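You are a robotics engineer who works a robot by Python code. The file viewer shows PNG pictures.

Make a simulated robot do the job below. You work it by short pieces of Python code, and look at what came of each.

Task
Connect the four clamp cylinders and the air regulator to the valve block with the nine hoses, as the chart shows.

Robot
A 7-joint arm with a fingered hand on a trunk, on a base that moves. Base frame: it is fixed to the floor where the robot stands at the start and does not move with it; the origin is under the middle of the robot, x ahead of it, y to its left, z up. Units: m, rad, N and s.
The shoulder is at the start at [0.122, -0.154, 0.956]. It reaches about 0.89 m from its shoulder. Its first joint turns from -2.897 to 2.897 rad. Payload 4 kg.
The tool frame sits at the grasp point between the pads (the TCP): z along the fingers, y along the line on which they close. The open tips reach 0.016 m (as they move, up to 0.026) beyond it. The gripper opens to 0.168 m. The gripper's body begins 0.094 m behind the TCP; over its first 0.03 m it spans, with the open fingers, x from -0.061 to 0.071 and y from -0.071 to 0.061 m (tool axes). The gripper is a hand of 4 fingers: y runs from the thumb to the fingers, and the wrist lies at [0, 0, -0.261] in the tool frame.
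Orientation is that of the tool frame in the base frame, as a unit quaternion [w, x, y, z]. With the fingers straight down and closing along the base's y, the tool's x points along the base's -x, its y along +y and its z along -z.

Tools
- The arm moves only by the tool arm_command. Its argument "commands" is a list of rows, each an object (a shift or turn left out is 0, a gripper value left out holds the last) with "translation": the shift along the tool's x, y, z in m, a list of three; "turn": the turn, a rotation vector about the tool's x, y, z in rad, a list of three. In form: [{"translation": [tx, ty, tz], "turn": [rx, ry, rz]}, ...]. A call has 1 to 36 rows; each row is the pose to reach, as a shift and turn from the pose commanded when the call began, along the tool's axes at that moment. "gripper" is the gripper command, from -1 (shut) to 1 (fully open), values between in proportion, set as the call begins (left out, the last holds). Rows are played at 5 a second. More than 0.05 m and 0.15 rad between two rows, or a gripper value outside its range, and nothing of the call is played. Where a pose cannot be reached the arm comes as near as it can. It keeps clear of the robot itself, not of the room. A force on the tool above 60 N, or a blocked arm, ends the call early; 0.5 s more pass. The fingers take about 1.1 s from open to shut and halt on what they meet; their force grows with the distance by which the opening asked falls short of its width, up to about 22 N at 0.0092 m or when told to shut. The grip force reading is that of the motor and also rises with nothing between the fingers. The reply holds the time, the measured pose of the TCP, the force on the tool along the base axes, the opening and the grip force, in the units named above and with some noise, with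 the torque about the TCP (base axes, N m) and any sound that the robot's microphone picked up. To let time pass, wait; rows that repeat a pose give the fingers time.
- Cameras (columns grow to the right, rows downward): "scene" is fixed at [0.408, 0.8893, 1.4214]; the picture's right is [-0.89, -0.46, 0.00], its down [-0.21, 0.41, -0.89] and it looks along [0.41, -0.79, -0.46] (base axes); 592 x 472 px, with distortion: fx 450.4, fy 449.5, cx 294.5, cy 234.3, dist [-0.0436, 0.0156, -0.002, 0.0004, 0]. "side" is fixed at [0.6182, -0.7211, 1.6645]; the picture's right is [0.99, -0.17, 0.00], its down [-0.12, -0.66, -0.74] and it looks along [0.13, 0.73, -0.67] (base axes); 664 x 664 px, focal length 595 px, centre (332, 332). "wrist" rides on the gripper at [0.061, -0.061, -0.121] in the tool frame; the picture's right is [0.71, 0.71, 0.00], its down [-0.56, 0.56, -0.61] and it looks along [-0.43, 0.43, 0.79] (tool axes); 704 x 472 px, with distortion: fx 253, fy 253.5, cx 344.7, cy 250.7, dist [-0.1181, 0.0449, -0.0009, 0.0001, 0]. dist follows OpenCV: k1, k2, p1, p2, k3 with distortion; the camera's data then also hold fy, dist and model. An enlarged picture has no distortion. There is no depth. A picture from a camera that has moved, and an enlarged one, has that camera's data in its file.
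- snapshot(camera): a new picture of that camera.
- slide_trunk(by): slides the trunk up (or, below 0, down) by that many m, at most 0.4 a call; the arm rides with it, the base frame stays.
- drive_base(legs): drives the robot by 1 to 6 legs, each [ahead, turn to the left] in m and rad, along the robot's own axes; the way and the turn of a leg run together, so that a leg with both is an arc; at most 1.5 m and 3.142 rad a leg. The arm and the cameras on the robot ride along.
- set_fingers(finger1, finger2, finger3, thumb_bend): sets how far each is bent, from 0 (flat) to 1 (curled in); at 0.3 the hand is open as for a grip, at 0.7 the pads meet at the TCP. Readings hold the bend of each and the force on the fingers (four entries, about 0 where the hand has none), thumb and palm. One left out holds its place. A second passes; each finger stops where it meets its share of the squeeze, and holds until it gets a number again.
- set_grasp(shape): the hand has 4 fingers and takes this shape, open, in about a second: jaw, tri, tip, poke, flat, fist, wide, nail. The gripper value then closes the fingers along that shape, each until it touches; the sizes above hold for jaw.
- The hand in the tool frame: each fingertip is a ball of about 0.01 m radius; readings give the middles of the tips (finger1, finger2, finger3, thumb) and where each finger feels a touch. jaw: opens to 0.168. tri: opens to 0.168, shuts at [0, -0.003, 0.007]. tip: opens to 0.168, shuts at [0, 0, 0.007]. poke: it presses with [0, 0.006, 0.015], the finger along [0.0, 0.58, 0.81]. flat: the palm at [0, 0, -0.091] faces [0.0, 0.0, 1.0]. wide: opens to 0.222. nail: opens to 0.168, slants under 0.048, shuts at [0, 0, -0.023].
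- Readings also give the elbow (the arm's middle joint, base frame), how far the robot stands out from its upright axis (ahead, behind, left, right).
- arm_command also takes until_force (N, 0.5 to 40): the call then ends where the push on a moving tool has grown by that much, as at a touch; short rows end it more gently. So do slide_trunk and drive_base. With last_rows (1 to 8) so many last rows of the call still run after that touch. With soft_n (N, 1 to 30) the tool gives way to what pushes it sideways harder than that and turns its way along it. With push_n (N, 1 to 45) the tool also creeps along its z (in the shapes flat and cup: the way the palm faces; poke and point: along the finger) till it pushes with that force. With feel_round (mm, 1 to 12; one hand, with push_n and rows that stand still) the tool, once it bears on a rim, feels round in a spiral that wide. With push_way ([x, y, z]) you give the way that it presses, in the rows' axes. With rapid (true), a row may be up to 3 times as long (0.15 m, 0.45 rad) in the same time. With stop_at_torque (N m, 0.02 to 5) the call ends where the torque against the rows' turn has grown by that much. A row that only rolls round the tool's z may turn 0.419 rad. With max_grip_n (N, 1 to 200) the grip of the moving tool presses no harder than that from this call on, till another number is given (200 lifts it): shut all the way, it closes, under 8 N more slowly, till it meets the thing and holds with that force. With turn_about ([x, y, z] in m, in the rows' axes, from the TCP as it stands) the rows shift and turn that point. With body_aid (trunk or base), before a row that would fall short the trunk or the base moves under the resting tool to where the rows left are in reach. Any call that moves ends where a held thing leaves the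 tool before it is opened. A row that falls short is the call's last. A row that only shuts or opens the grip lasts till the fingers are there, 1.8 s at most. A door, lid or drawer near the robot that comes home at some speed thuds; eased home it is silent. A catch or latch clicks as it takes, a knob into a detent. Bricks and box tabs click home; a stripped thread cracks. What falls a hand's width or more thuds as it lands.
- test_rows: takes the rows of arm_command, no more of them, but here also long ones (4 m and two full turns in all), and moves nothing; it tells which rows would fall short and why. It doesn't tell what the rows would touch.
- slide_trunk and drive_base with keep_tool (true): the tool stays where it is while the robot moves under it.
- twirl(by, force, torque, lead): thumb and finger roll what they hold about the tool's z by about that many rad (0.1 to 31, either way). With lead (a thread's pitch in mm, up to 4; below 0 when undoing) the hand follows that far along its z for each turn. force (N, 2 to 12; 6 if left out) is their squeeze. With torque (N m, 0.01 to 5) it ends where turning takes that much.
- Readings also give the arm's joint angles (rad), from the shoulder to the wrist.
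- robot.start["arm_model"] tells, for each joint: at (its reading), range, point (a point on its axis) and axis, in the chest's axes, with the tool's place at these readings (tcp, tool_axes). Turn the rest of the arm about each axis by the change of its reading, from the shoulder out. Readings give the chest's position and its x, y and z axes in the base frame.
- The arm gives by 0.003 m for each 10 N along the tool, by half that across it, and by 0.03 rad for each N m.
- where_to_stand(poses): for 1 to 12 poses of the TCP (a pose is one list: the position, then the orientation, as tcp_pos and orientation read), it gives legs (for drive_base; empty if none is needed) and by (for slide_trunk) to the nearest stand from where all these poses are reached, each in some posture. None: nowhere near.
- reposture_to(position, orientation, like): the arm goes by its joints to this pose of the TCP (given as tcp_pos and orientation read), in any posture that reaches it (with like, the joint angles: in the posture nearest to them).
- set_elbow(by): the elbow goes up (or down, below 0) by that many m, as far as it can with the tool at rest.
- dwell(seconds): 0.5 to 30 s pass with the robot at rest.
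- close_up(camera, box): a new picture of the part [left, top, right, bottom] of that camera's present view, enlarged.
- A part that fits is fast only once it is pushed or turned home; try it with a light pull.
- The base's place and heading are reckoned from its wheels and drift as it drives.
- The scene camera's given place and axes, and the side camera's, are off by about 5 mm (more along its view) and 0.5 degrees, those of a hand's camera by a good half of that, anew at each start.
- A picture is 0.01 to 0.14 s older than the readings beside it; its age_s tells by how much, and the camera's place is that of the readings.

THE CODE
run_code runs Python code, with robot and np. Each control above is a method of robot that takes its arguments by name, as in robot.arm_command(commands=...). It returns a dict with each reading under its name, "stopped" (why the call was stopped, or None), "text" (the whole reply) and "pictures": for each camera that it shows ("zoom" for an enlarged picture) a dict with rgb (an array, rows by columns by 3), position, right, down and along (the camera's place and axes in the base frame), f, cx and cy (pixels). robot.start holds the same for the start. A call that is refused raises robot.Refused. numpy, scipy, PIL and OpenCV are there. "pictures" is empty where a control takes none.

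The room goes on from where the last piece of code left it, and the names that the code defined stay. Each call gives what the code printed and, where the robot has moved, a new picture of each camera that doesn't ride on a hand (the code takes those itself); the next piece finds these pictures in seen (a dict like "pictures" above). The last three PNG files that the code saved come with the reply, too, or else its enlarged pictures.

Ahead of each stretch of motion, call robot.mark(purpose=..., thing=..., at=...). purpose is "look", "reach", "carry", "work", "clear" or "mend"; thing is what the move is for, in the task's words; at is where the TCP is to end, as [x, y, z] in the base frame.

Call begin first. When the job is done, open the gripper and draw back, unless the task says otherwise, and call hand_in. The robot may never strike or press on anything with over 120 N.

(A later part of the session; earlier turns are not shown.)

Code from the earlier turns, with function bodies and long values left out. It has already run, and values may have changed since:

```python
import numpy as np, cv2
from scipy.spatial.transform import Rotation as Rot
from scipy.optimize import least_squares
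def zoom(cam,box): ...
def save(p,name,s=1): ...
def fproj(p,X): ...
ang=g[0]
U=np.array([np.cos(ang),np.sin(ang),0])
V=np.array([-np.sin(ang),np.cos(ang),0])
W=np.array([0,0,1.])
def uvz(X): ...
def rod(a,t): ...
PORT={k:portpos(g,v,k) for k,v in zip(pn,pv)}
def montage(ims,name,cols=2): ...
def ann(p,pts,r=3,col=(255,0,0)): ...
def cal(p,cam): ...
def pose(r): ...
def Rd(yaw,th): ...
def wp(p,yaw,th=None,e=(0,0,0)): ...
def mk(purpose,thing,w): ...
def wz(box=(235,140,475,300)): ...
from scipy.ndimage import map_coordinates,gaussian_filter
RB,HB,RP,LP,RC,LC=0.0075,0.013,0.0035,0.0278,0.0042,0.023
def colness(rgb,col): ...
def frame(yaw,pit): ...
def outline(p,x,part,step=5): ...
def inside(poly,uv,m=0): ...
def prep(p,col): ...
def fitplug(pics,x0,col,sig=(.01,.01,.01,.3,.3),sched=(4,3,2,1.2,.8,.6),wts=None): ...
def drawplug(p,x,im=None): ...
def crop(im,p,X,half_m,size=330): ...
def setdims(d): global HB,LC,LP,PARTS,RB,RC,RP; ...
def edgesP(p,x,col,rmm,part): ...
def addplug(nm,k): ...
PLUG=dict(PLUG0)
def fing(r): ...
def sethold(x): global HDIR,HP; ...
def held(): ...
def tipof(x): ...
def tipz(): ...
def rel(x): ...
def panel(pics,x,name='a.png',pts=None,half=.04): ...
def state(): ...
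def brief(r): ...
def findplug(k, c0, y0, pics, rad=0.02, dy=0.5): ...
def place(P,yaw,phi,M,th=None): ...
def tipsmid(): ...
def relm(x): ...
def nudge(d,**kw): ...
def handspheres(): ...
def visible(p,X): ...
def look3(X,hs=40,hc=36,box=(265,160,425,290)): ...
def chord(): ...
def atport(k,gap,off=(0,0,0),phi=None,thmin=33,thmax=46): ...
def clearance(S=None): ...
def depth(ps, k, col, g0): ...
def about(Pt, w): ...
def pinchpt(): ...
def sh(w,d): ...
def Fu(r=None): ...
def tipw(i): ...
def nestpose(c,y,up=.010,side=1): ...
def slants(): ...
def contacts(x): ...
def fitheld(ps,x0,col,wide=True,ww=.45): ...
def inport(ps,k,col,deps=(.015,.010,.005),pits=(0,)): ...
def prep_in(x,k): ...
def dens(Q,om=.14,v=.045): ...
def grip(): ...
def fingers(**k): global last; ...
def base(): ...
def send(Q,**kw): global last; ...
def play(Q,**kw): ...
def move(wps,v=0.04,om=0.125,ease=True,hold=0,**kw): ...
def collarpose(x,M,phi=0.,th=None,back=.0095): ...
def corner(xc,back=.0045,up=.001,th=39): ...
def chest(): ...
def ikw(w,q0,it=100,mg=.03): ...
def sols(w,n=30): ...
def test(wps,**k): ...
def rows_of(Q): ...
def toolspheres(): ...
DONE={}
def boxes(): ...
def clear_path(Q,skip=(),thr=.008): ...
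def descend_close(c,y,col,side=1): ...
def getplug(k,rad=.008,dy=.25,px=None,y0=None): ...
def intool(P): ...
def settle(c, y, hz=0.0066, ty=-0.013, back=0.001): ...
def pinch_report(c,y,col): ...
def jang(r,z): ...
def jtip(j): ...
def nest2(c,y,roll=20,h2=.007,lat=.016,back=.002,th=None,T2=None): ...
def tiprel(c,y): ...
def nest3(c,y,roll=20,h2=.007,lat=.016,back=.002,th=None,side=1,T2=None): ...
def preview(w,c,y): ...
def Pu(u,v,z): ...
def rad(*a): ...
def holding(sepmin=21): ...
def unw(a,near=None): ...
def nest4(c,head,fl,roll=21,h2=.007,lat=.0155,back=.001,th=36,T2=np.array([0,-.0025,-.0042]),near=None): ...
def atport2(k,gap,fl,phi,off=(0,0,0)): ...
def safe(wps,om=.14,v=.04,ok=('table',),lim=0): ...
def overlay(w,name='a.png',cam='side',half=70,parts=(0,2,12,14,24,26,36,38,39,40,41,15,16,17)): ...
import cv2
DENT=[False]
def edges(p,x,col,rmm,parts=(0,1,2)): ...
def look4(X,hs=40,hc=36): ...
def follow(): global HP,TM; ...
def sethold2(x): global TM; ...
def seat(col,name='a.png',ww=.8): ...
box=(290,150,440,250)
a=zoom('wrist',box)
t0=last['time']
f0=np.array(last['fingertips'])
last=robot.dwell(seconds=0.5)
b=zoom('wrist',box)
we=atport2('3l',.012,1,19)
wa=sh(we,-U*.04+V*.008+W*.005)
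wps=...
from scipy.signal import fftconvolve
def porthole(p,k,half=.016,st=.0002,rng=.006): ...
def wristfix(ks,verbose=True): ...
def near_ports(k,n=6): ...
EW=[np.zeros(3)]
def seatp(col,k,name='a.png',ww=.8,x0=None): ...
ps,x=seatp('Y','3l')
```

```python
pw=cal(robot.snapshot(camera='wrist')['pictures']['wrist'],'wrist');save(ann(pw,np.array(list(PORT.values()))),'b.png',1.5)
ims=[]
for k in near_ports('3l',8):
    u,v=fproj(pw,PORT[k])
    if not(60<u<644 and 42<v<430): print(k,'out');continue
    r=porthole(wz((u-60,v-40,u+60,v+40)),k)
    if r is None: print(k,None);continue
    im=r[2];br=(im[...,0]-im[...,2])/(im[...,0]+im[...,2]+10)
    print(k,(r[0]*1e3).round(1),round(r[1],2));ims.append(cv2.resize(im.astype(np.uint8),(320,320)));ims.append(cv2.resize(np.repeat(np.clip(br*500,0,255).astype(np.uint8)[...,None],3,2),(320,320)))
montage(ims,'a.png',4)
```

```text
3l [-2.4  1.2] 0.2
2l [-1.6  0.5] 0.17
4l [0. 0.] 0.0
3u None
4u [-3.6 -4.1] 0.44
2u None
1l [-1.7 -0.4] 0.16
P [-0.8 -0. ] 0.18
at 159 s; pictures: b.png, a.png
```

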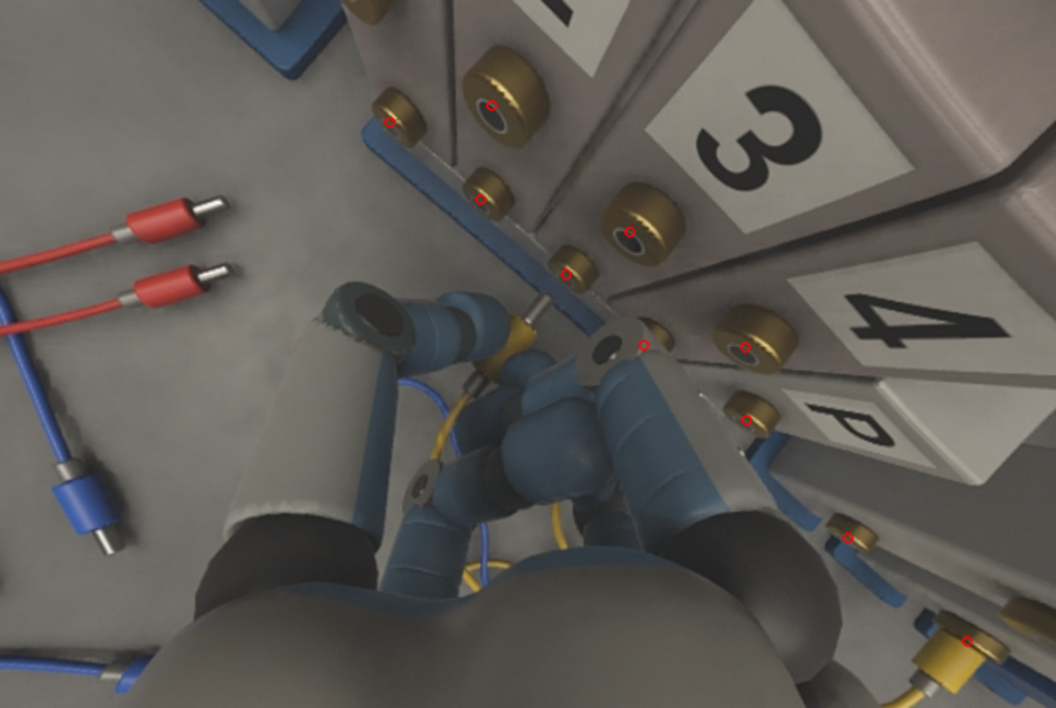

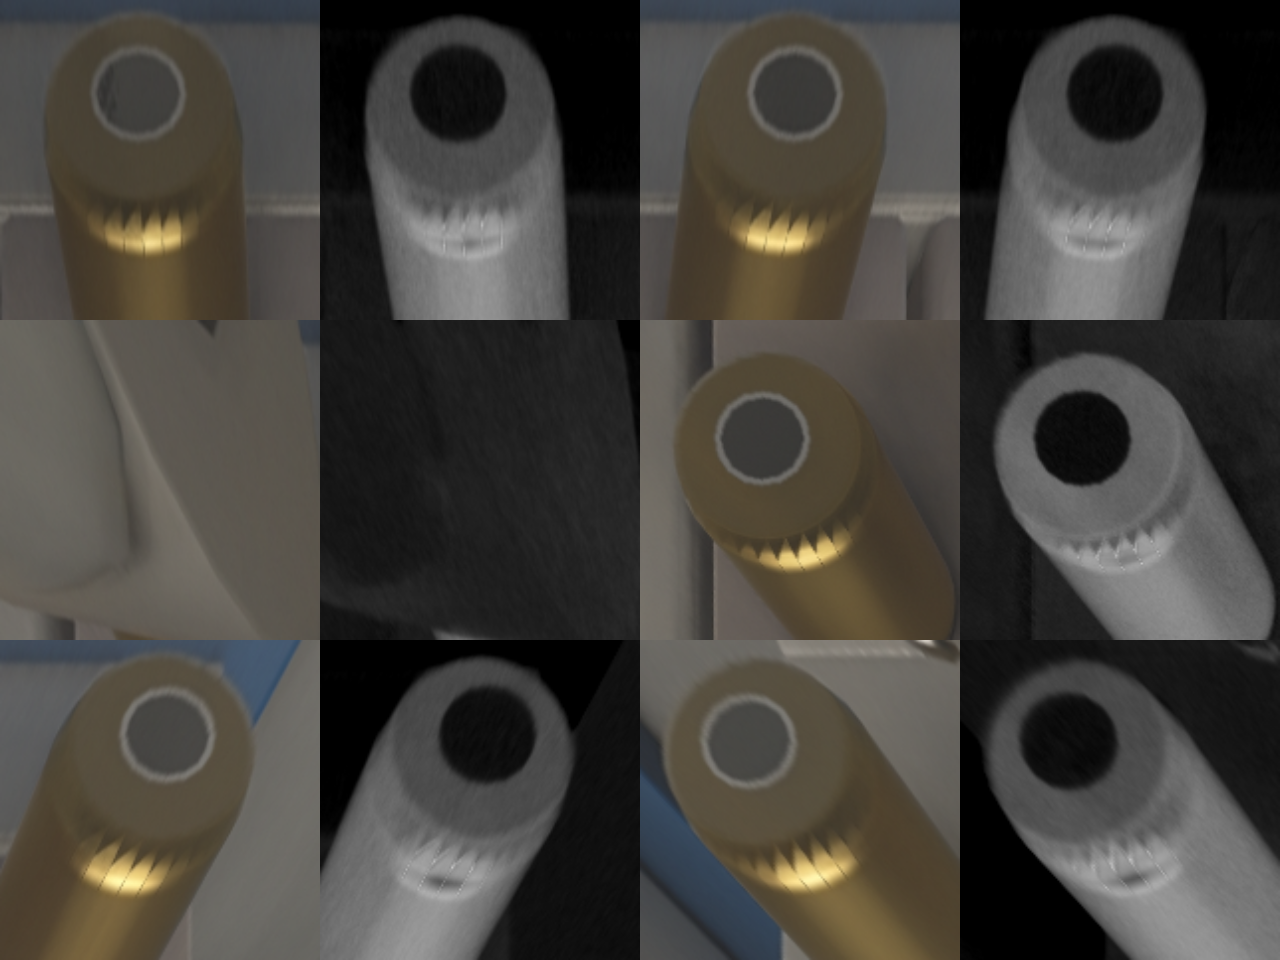

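```python
def porthole(p,k,half=.02,st=.0002,rng=.012):
    gx=np.arange(-half,half+1e-9,st);A,B=np.meshgrid(gx,gx);X=PORT[k]+A[...,None]*V+B[...,None]*W;uv=fproj(p,X.reshape(-1,3))
    h,w_=p['rgb'].shape[:2];ins=((uv[:,0]>0)&(uv[:,1]>0)&(uv[:,0]<w_-1)&(uv[:,1]<h-1)).reshape(A.shape)
    im=np.stack([map_coordinates(p['rgb'][...,i].astype(float),[uv[:,1],uv[:,0]],order=1,mode='nearest') for i in range(3)],-1).reshape(len(gx),len(gx),3)
    br=np.clip(((im[...,0]-im[...,2])/(im[...,0]+im[...,2]+10)-.07)/.08,0,1);br[~ins]=.5;r=np.hypot(A,B)
    ring=((r>.0049)&(r<.0066))*1.;disc=(r<.0046)*1.;sc=fftconvolve(br,ring/ring.sum()-disc/disc.sum(),'same');sc[r>rng]=-9
    i,j=np.unravel_index(np.argmax(sc),sc.shape);m=sc>sc[i,j]-.03
    return np.array([A[m].mean(),B[m].mean()]),sc[i,j],im
def wshift(p,cr):
    # cr: turn about the TCP (3) and shift (3), base axes
    tp=pose(last)[0];Rr=Rot.from_rotvec(cr[:3]).as_matrix();q=dict(p)
    for a in('right','down','along'): q[a]=Rr@np.array(p[a])
    q['position']=tp+Rr@(np.array(p['position'])-tp)+cr[3:];return q
def wristfix(ks,verbose=True):
    pw=cal(robot.snapshot(camera='wrist')['pictures']['wrist'],'wrist');ob=[]
    for k in ks:
        if k in DONE: continue
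        dist=(PORT[k]-pw['position'])@pw['along']
        if dist<.03: continue
        u,v=fproj(pw,PORT[k]);hh=float(np.clip(253*.017/dist,36,70))
        if not(25<u<680 and 25<v<447): continue
        u=np.clip(u,hh*1.5,704-hh*1.5);v=np.clip(v,hh,472-hh)
        p=wz((u-hh*1.49,v-hh,u+hh*1.49,v+hh));r=porthole(p,k)
        if r[1]<.8: continue
        Xo=PORT[k]+r[0][0]*V+r[0][1]*W;ob.append((k,Xo))
    tp=pose(last)[0];o=pw['position']
    def f(cr):
        Rr=Rot.from_rotvec(cr[:3]).as_matrix();o2=tp+Rr@(o-tp)+cr[3:];res=[cr[:3]/.006,cr[3:]/.003]
        for k,Xo in ob:
            d=Rr@(Xo-o);d/=np.linalg.norm(d);e=PORT[k]-o2;res.append((e-d*(e@d))/.0004)
        return np.concatenate(res)
    so=least_squares(f,np.zeros(6),x_scale=.001,loss='soft_l1',f_scale=1.5);cr=so.x
    if verbose: print('ports',[k for k,_ in ob],'resid',(np.linalg.norm(so.fun[6:].reshape(-1,3),axis=1)*.4).round(1),'hand error uvz',(uvz(cr[3:]*1e3)).round(1),'deg',uvz(np.degrees(cr[:3])).round(2))
    return cr
def seatp(col,k,name='a.png',ww=.8,x0=None):
    follow();cr=wristfix(near_ports(k,8));e=cr[3:];EW[0]=e
    if x0 is None: x0=held();x0[:3]+=e
    ps=look4(x0[:3]+frame(x0[3],x0[4])[:,0]*.012);ps[2]=wshift(ps[2],cr)
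    for p in ps:p['_sph']=(p['_sph'][0]+e,p['_sph'][1])
    DENT[0]=True;x,n=fitheld(ps,x0,col,ww=ww);DENT[0]=False
    print(n,*prep_in(x,k));panel(ps,x,name);return ps,x
ps,x=seatp('Y','3l')
```

```text
ports ['3l', '2l', '3u', '4u', '2u', '1l', 'P'] resid [0.  0.1 0.2 0.1 0.2 0.2 0.2] hand error uvz [1.5 1.7 1.2] deg [-0.06 -0.06 -0.01]
[28, 38, 90] depth/left/up [-9.   1.2 -1.2] yaw/pitch [0.2 1.5]
at 159 s; pictures: a.png
```

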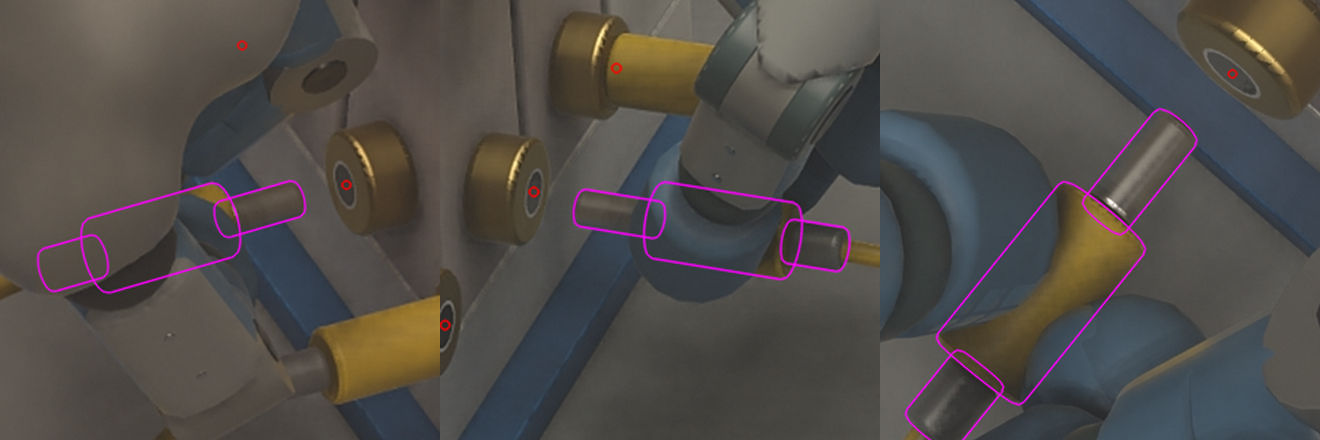

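```python
def enter(x,k,depth=.008,F=5):
    e=uvz(tipof(x)-PORT[k]);st=state();cor=-V*e[1]-W*e[2]
    Q=[sh(st,cor+U*max(0,-e[0]-.004))]+[sh(st,cor+U*(d-e[0])) for d in np.arange(-.001,depth+.0029,.003).clip(None,depth)]
    print(clear_path([sh(Q[-1],EW[0]*.5)],thr=.003));send(Q,until_force=F);brief(last);grip();print(Fu())
sethold2(np.r_[x[:3]-EW[0],x[3:]])
mk('work','yellow hose plug into valve 3 lower port',atport2('3l',-.008,1,19))
enter(x,'3l');ps,x=seatp('Y','3l')
```

```text
{'port 3u': (0.8, 'row', 0, 'part', 2), 'port 4u': (2.0, 'row', 0, 'part', 2)}
t 160.6 G uvz [ 0.8978 -0.0029  0.8717] yaw/tilt/roll [-175.8  -28.6   18.5] F [-4.8, -1.6, 0.8]  q [-0.58  0.2   0.43  2.19 -0.17 -0.04  1.83]
  ff [0.0, 14.7, 0.1, 0.0, 12.6, 0.1] bend [0.88, 0.74, 1.0, 0.65] slant [49, 39] sep 22.7 chord 13.3 tips [[3.8, -1.3], [-18.1, 4.8]] touch-tip [[-2.1, -2.9, 8.1], [-0.7, 5.8, 2.1]]
[-5.  -0.6  0.8]
ports ['2u'] resid [0.] hand error uvz [ 1.2 -0.2  0.3] deg [ 0.01  0.01 -0.01]
[14, 29, 90] depth/left/up [ 4.8 -0.3  0.3] yaw/pitch [0.1 4.3]
at 161 s; pictures: scene, side, a.png
```

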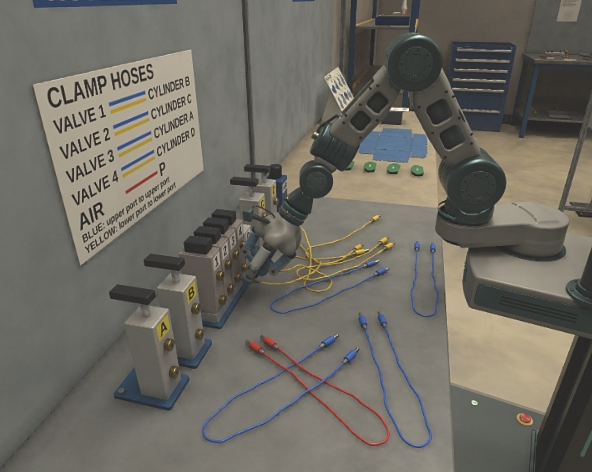

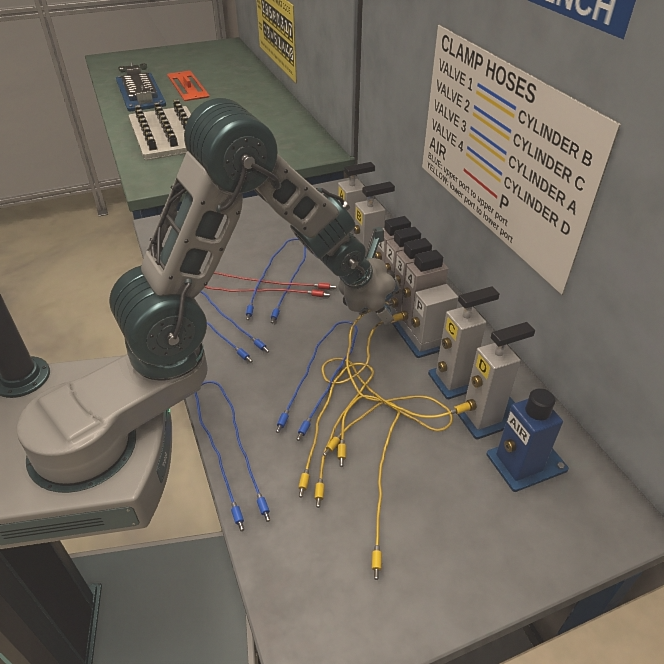

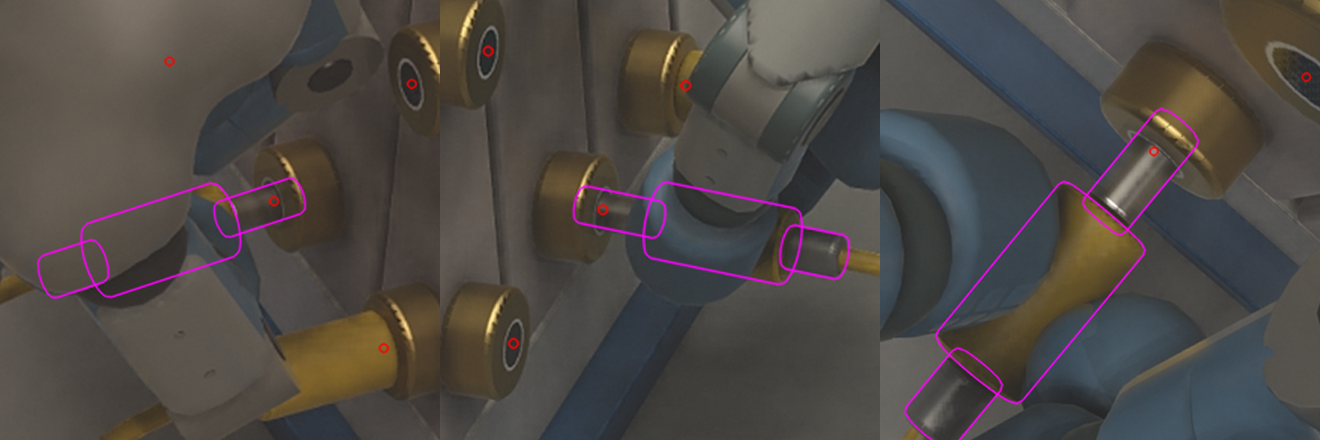

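```python
def orient(d,fl,tilt,phi,near=None):
    # hand attitude in which a plug along d lies square in the pinch
    t=np.radians(tilt);H=np.array([np.cos(t)*(1 if fl else -1),0,np.sin(t)]);Rx=rod(np.array([1.,0,0]),np.radians(phi))
    y0=unw(np.arctan2(d[1],d[0])-np.pi*fl,near);v=least_squares(lambda v:Rd(v[0],v[1])@Rx@H-d,[y0,t*(-1)**fl]).x;return v
def pushpose(k,dep,fl,tilt=44,phi=6,M=(0,-.008,.003),back=.005,up=.0005,off=None):
    v=orient(U,fl,tilt,phi);off=-EW[0] if off is None else off
    return place(PORT[k]+U*(dep-LP-back)+W*up+off,v[0],np.radians(phi),M,v[1])
for tilt in (40,44,48):
  for ph in (0,6,12):
    w=pushpose('3l',.0147,1,tilt,ph,off=np.zeros(3));print(tilt,ph,np.degrees(w[3:6]).round(1),{k:(v[0],v[4]) for k,v in clear_path([w],thr=.004).items()},test([w])[1][:60])
```

```text
40 0 [-168.  -40.    0.] {'port 3u': (0.8, 2), 'plug 4l': (3.2, 13)} every row is in reach
40 6 [-171.9  -39.8    6. ] {'port 3u': (1.4, 2), 'plug 4l': (1.6, 17)} every row is in reach
40 12 [-175.7  -39.4   12. ] {'port 3u': (3.3, 2), 'plug 4l': (-0.8, 17)} every row is in reach
44 0 [-168.  -44.    0.] {'plug 4l': (3.2, 13)} every row is in reach
44 6 [-172.2  -43.8    6. ] {'plug 4l': (1.7, 17)} every row is in reach
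44 12 [-176.3  -43.4   12. ] {'plug 4l': (-0.3, 17)} every row is in reach
48 0 [-168.  -48.    0.] {'plug 4l': (3.1, 13)} every row is in reach
48 6 [-172.5  -47.8    6. ] {'plug 4l': (1.9, 17)} every row is in reach
48 12 [-176.9  -47.4   12. ] {'plug 4l': (0.3, 17)} every row is in reach
at 161 s; pictures: scene, side
```

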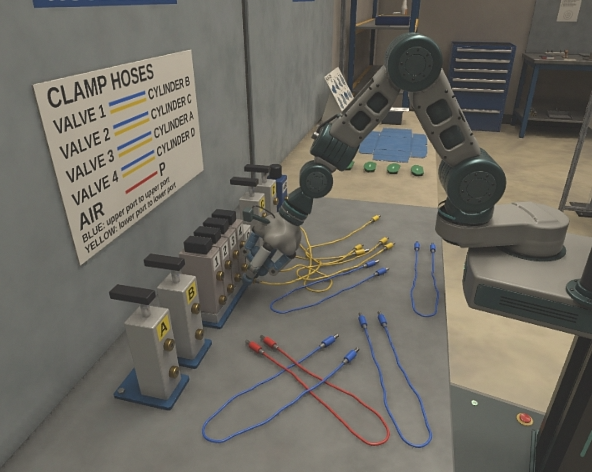

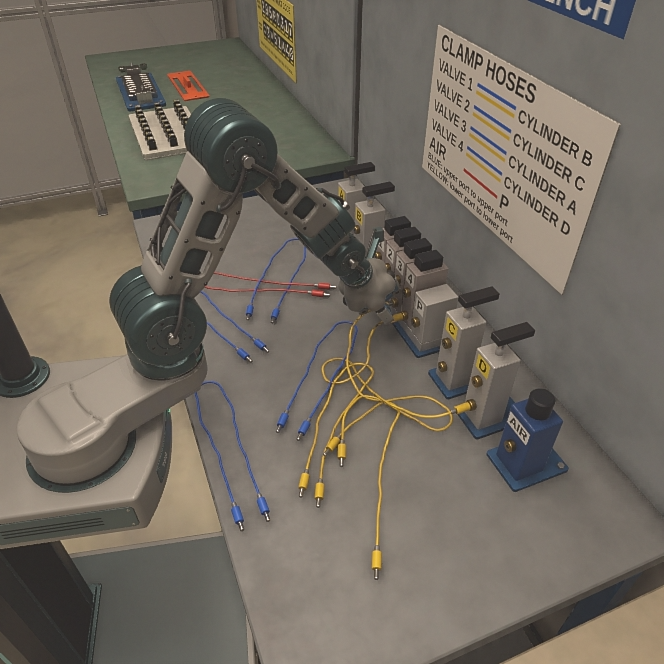

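```python
send([sh(state(),U*d) for d in(.002,.004,.0055)],until_force=5);brief(last);print(Fu(),last['finger forces'])
fingers(finger2=.71,thumb_bend=.60);print(Fu())
def inportw(col,k,deps=(.008,.004,.012),name='a.png'):
    cr=wristfix(near_ports(k,8));EW[0]=cr[3:];ps=look4(PORT[k]-U*.012);ps[2]=wshift(ps[2],cr)
    for p in ps:p['_sph']=(p['_sph'][0]+cr[3:],p['_sph'][1])
    DENT[0]=min(last['finger forces'][1],last['finger forces'][4])>2;x,n=inport(ps,k,col,deps);DENT[0]=False;print(n,*prep_in(x,k));panel(ps,x,name);return ps,x
ps,x=inportw('Y','3l')
```

```text
t 161.5 G uvz [ 0.899  -0.0029  0.8713] yaw/tilt/roll [-175.5  -28.2   18.5] F [-6.3, -0.5, 1.1]  q [-0.58  0.2   0.44  2.17 -0.18 -0.03  1.82]
[-6.3  0.8  1.1] [0.1, 14.7, 0.1, 0.0, 14.0, 0.1]
  ff [0.0, 6.6, 0.0, 0.0, 0.1, 0.1] bend [0.88, 0.71, 1.0, 0.59] slant [43, 35] sep 39.7 chord None tips [[10.2, 3.1], [-29.4, 5.5]] touch-tip [[-2.1, 22.6, -10.5], None]
[-3.2  2.1  4.3]
ports ['2u'] resid [0.] hand error uvz [ 2.  -0.   0.5] deg [ 0.01  0.02 -0.02]
[7, 30, 131] depth/left/up [ 7.1  0.2 -0. ] yaw/pitch [1.1 4.7]
at 163 s; pictures: scene, side, a.png
```

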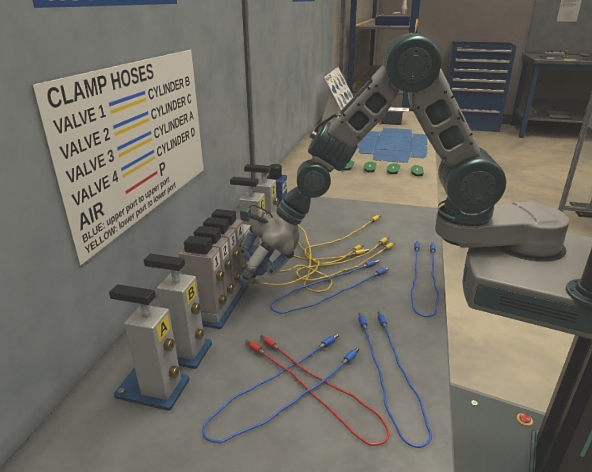

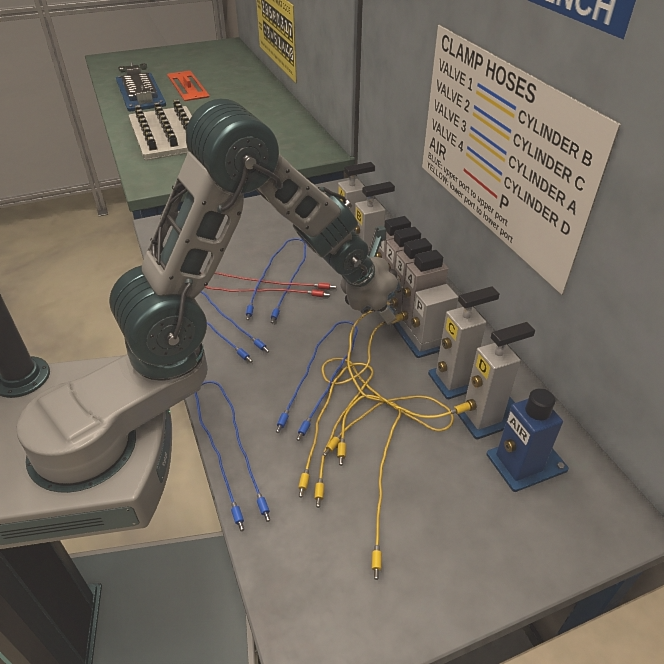

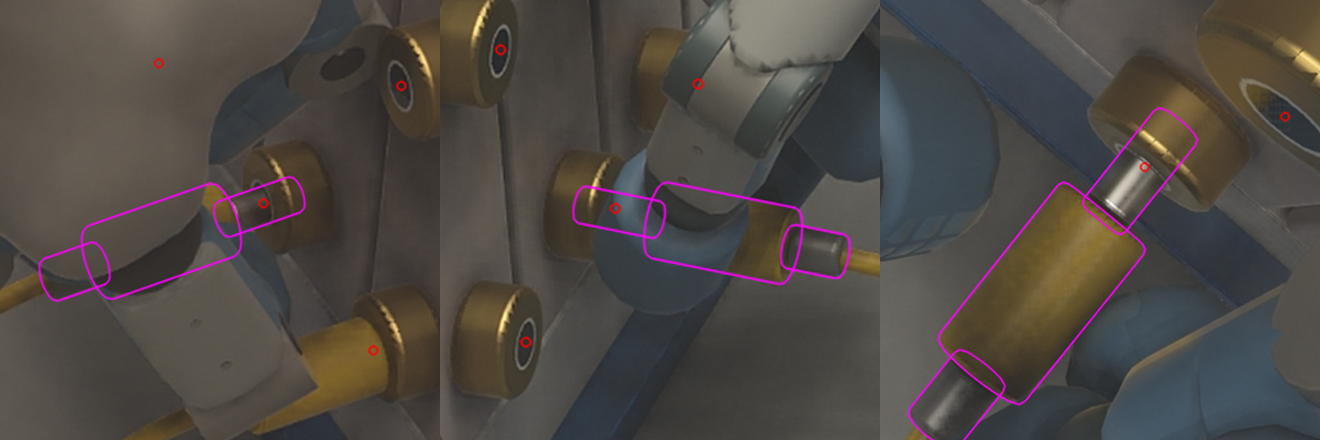

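```python
EW[0]=np.array(U*.0016+V*.0008+W*.0008)
dep=uvz(tipof(x)-PORT['3l'])[0]
w=pushpose('3l',dep,1,42,2,M=(0,-.0085,.003));wm=pushpose('3l',dep,1,36,7,M=(0,-.0085,.003),up=.008,back=.006)
print(clear_path([w],thr=.004),clear_path([wm],thr=.004),test([wm,w]))
move([wm,w],v=.006,om=.09,ease=False);grip();print(Fu())
ps,x=inportw('Y','3l',(.007,));print('plug in tool',(intool(x[:3]-EW[0])*1e3).round(1),tiprel(x[:3]-EW[0],ang))
```

```text
{'plug 4l': (-2.5, 'row', 0, 'part', 13)} {'plug 4l': (-1.9, 'row', 0, 'part', 13)} (5, 'every row is in reach')
t 164.2 G uvz [ 0.896  -0.0062  0.8683] yaw/tilt/roll [-169.1  -41.6    2.1] F [-0.2, -0.7, -0.2]  q [-0.8   0.21  0.48  2.29  0.23 -0.31  1.93]
  ff [0.0, 0.0, 0.0, 0.1, 0.0, 0.0] bend [0.88, 0.71, 1.0, 0.6] slant [43, 34] sep 35.4 chord None tips [[6.6, 3.7], [-28.7, 6.2]] touch-tip [None, None]
[-0.3 -0.6 -0.2]
ports ['2l', '3u', '4u', '2u', '1l'] resid [0.2 0.1 0.  0.  0.1] hand error uvz [ 1.5  0.1 -0.2] deg [0.01 0.01 0.02]
[33, 28, 114] depth/left/up [ 7.1  0.1 -0. ] yaw/pitch [1.5 3.8]
plug in tool [ 2.1 -8.8  7.6] [[-3.9, -15.4, 1.2], [-2.9, 19.9, -0.1]]
at 164 s; pictures: scene, side, a.png
```

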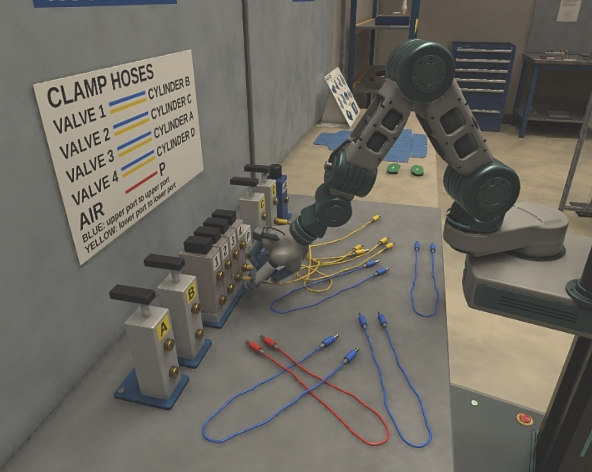

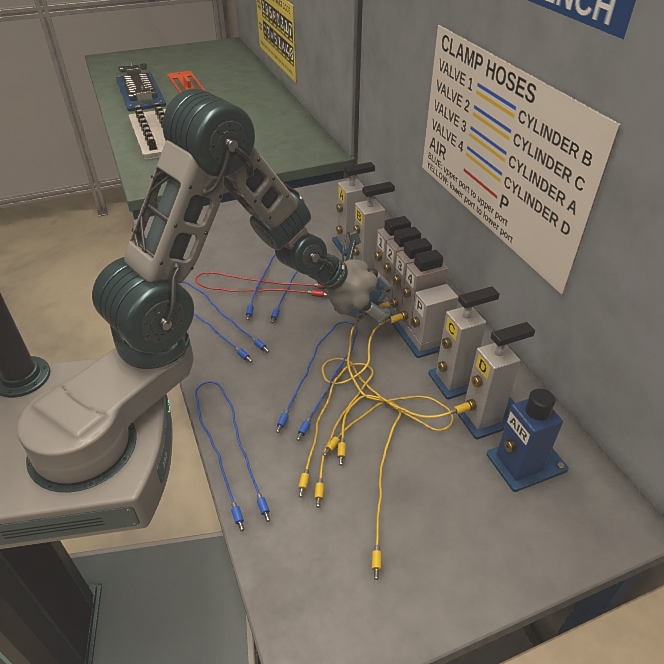

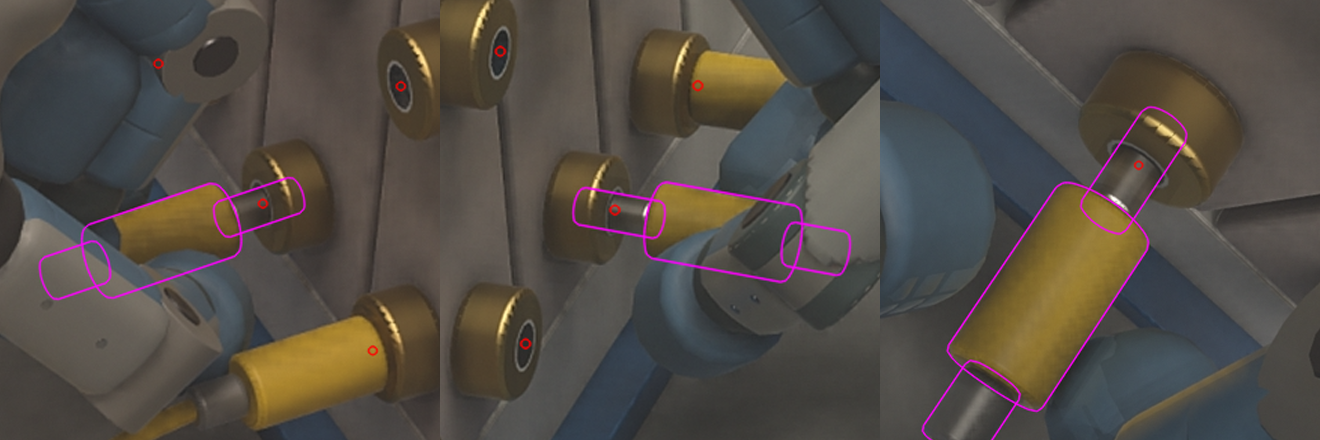

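```python
fingers(finger2=.79,thumb_bend=.672);print(Fu(),tiprel(x[:3]-EW[0],ang))
st=state();Q=[sh(st,U*d) for d in np.arange(.003,.0151,.002)]
send(Q,until_force=26);brief(last);grip();print(Fu())
ps,x=inportw('Y','3l',(.0147,.011));print(tiprel(x[:3]-EW[0],ang))
```

```text
ff [0.0, 13.2, 0.1, 0.0, 16.6, 0.0] bend [0.88, 0.72, 1.0, 0.67] slant [44, 34] sep 26.4 chord 15.1 tips [[5.6, 2.5], [-20.1, 8.6]] touch-tip [[-1.1, -5.8, 0.5], [2.1, 5.6, -1.3]]
[-0.3  1.   0.3] [[-4.9, -12.4, 1.4], [-2.0, 13.5, -3.2]]
t 167.4 G uvz [ 0.9025 -0.0028  0.8647] yaw/tilt/roll [-168.7  -41.3    2.3] F [-15.4, 1.3, -0.5]  q [-0.79  0.21  0.5   2.25  0.22 -0.29  1.92]
  ff [0.1, 11.5, 0.0, 0.0, 17.2, 0.0] bend [0.88, 0.71, 1.0, 0.68] slant [43, 35] sep 25.8 chord 13.8 tips [[8.4, 3.3], [-16.9, 8.2]] touch-tip [[2.0, -6.2, -1.6], [1.7, 5.9, -2.6]]
[-14.8   4.5  -0.5]
ports ['2l', '3u', '4u', '2u', '1l'] resid [0.2 0.1 0.  0.1 0.1] hand error uvz [ 0.9  0.3 -0.1] deg [0.   0.01 0.01]
[19, 15, 46] depth/left/up [10.2  0.2  0.1] yaw/pitch [2.2 2.1]
[[-1.5, -13.3, -3.2], [1.4, 12.1, -6.1]]
at 167 s; pictures: scene, side, a.png
```

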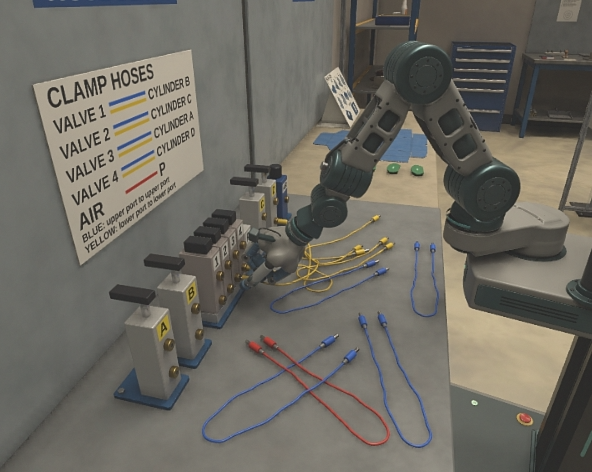

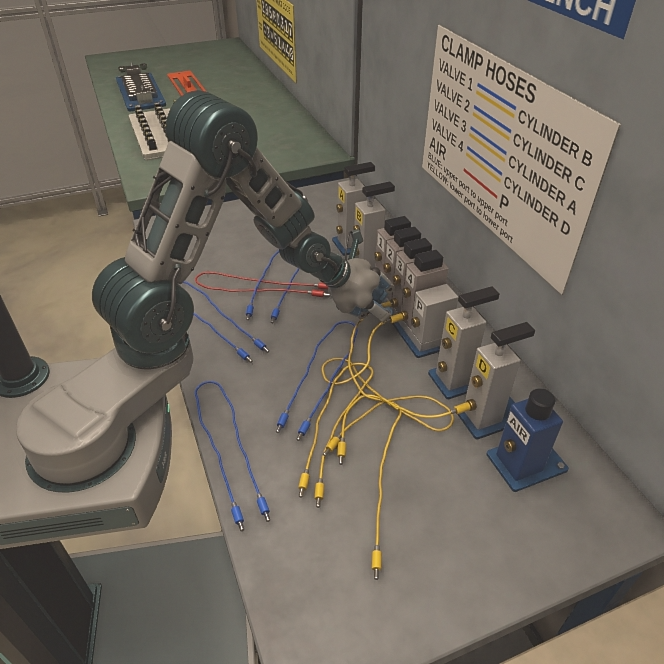

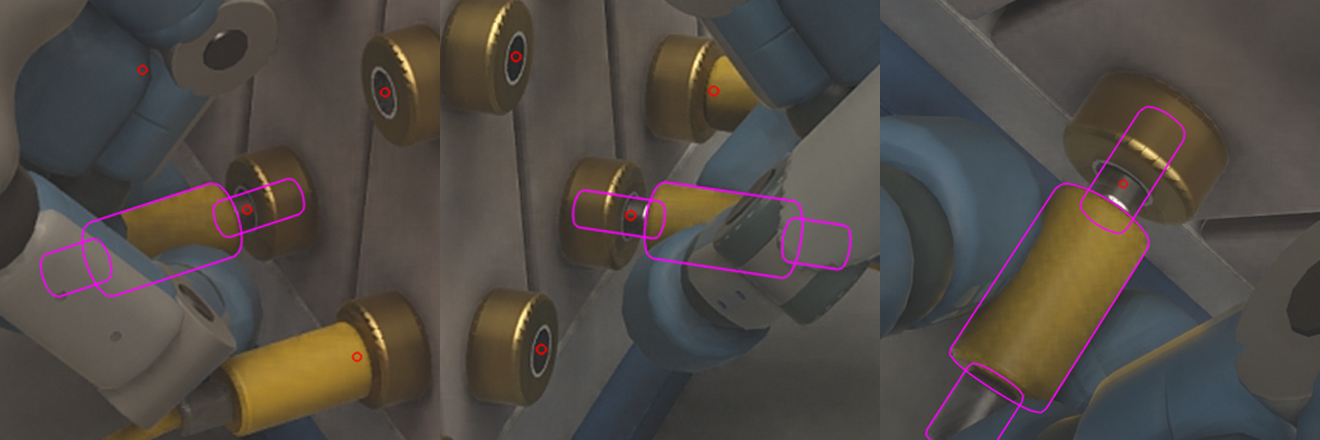

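```python
fingers(finger2=.84);print(Fu())
st2=Q[-1];Q=[sh(st2,(U*.0085+W*.003-V*.002)*f) for f in (.25,.5,.75,1)]
send(Q,until_force=12);brief(last);grip();print(Fu())
ps,x=inportw('Y','3l',(.0147,.011));print(tiprel(x[:3]-EW[0],ang))
```

```text
ff [0.0, 10.7, 0.0, 0.0, 13.4, 0.0] bend [0.88, 0.72, 1.0, 0.67] slant [44, 36] sep 24.4 chord 13.9 tips [[6.5, 2.3], [-17.2, 8.0]] touch-tip [[1.0, -6.0, -2.3], [1.8, 4.9, -2.7]]
[-11.9   3.5   0.1]
t 169.7 G uvz [ 0.9101 -0.0048  0.866 ] yaw/tilt/roll [-168.6  -41.4    1.7] F [-16.7, 2.8, -3.7]  q [-0.78  0.2   0.51  2.22  0.22 -0.28  1.91]
  >> ['heard: snap']
  ff [12.6, 12.9, 0.0, 0.0, 10.7, 0.0] bend [0.88, 0.73, 1.0, 0.66] slant [44, 34] sep 27.7 chord 14.2 tips [[6.5, 2.4], [-20.5, 8.4]] touch-tip [[1.1, -7.3, -2.0], [2.1, 6.3, -3.3]]
[-15.8   6.2  -3.7]
ports ['2l', '2u', '1l'] resid [0.1 0.1 0.1] hand error uvz [1.3 0.4 0.3] deg [ 0.   -0.05 -0.03]
[11, 9, 45] depth/left/up [14.7  0.1  0.7] yaw/pitch [2.1 1. ]
[[1.4, -13.4, -1.7], [4.8, 13.8, -6.0]]
at 170 s; pictures: scene, side, a.png
```

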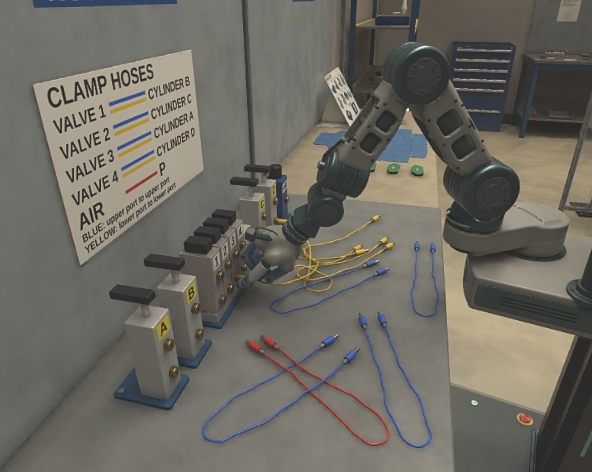

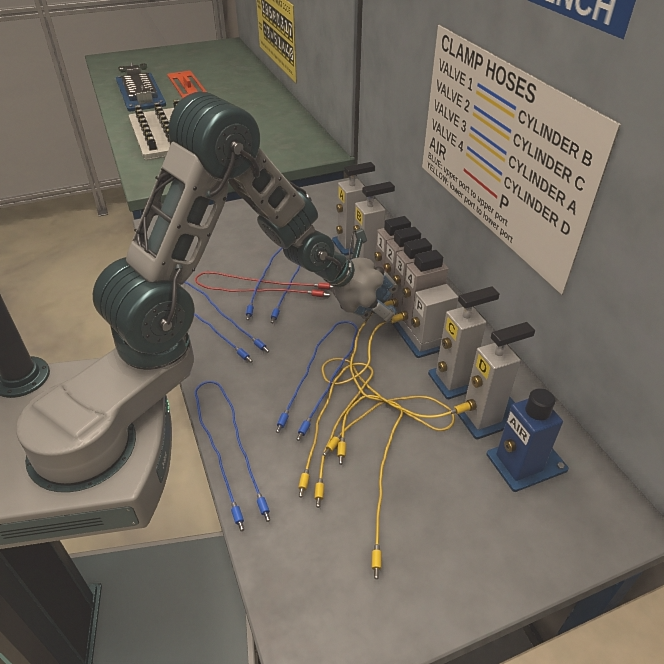

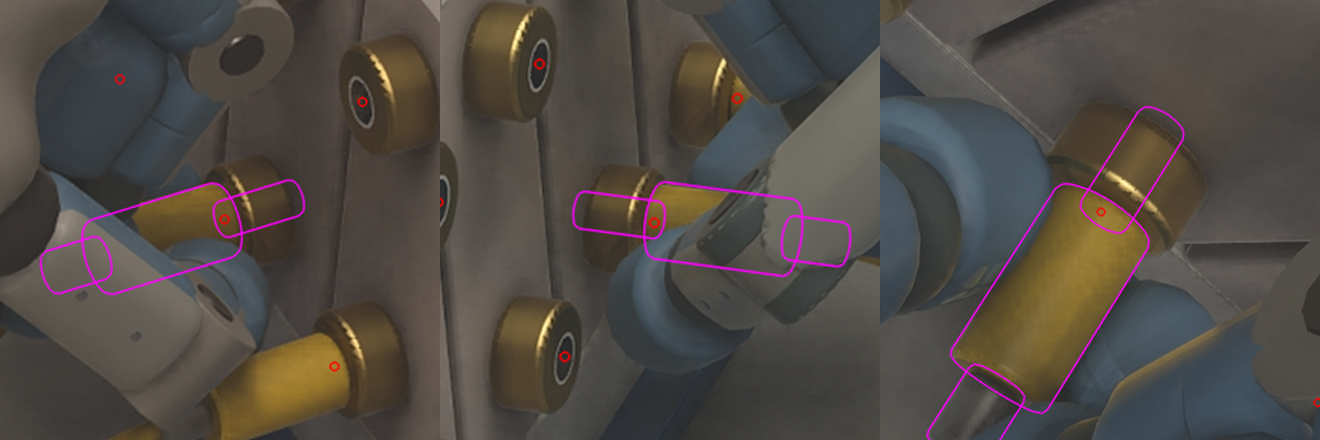

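```python
def pulltest(k,col,d=.0045):
    st=state();send([sh(st,U*.002),sh(st,-U*d*.4),sh(st,-U*d),sh(st,-U*d),sh(st,-U*d)]);print('pull',Fu(),last['finger forces'],last['stopped'])
    ps,x=inportw(col,k,(.0147,));return uvz(tipof(x)-PORT[k])[0]
mk('work','light pull on the plug in valve 3 lower port',state())
d=pulltest('3l','Y')
if d>.0135: DONE['3l']='Y4a'
pS=cal(robot.snapshot(camera='side')['pictures']['side'],'side')
x,n,pics=getplug('Y4b',px=(377,558),y0=-100,dy=.4);PLUG['Y4b']=(x[:3],x[3]);save(zoom('side',[260,300,500,600]),'b.png');print(DONE)
```

```text
pull [ 3.3  5.3 -0.1] [0.0, 10.8, 0.0, 0.0, 16.0, 0.0] None
ports ['2l', '3u', '2u', '1l'] resid [0.2 0.1 0.  0.2] hand error uvz [0.6 1.  1.4] deg [ 0.04 -0.01  0.  ]
[15, 13, 40] depth/left/up [14.4 -0.  -0.9] yaw/pitch [ 0.8 -3.4]
Y4b [ 0.6638 -0.4713  0.826 ] [-104.4   -0.3] [132, 44]
{'4l': 'Y2b', 'Dl': 'Y2a', '3l': 'Y4a'}
at 171 s; pictures: scene, side, a.png, b.png
```

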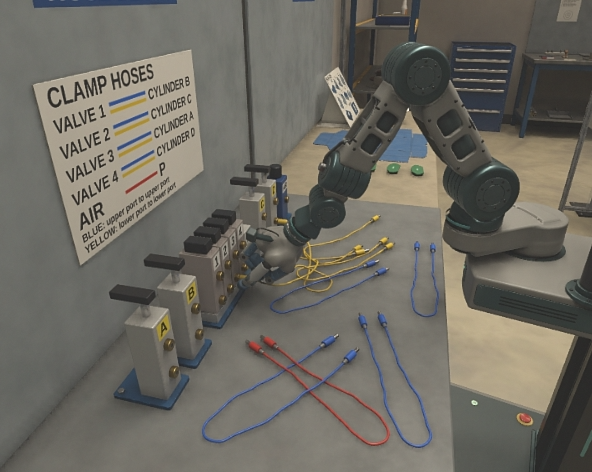

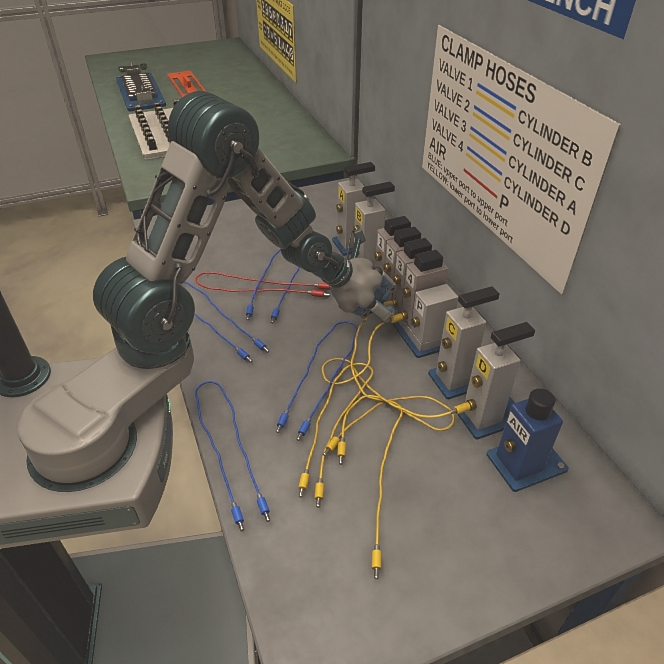

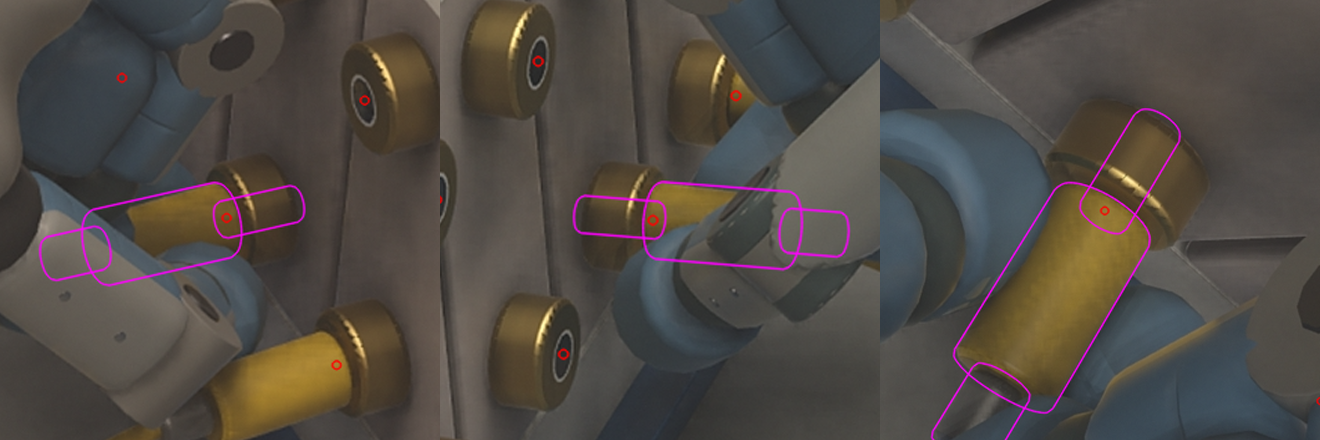

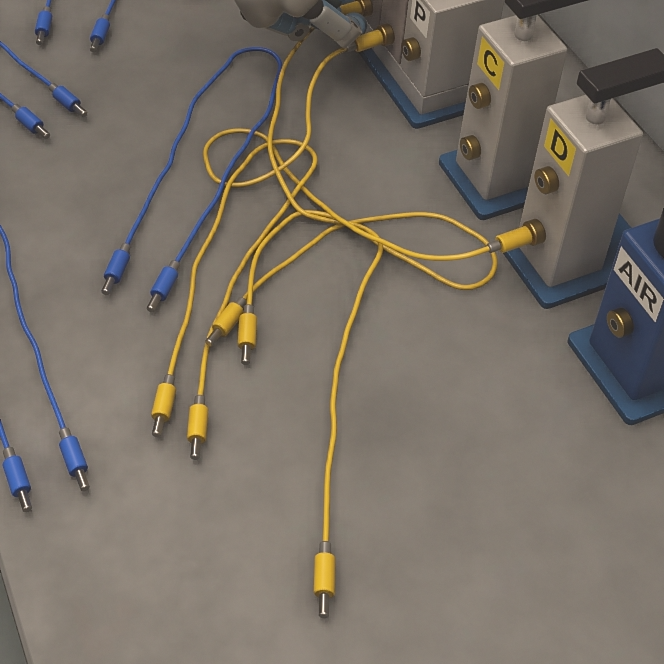

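```python
montage([zoom('side',[325,345,415,435]),zoom('side',[380,375,470,465])],'a.png');save(zoom('scene',[285,215,385,295]),'b.png',1.6)
```

```text
at 171 s; pictures: a.png, b.png
```

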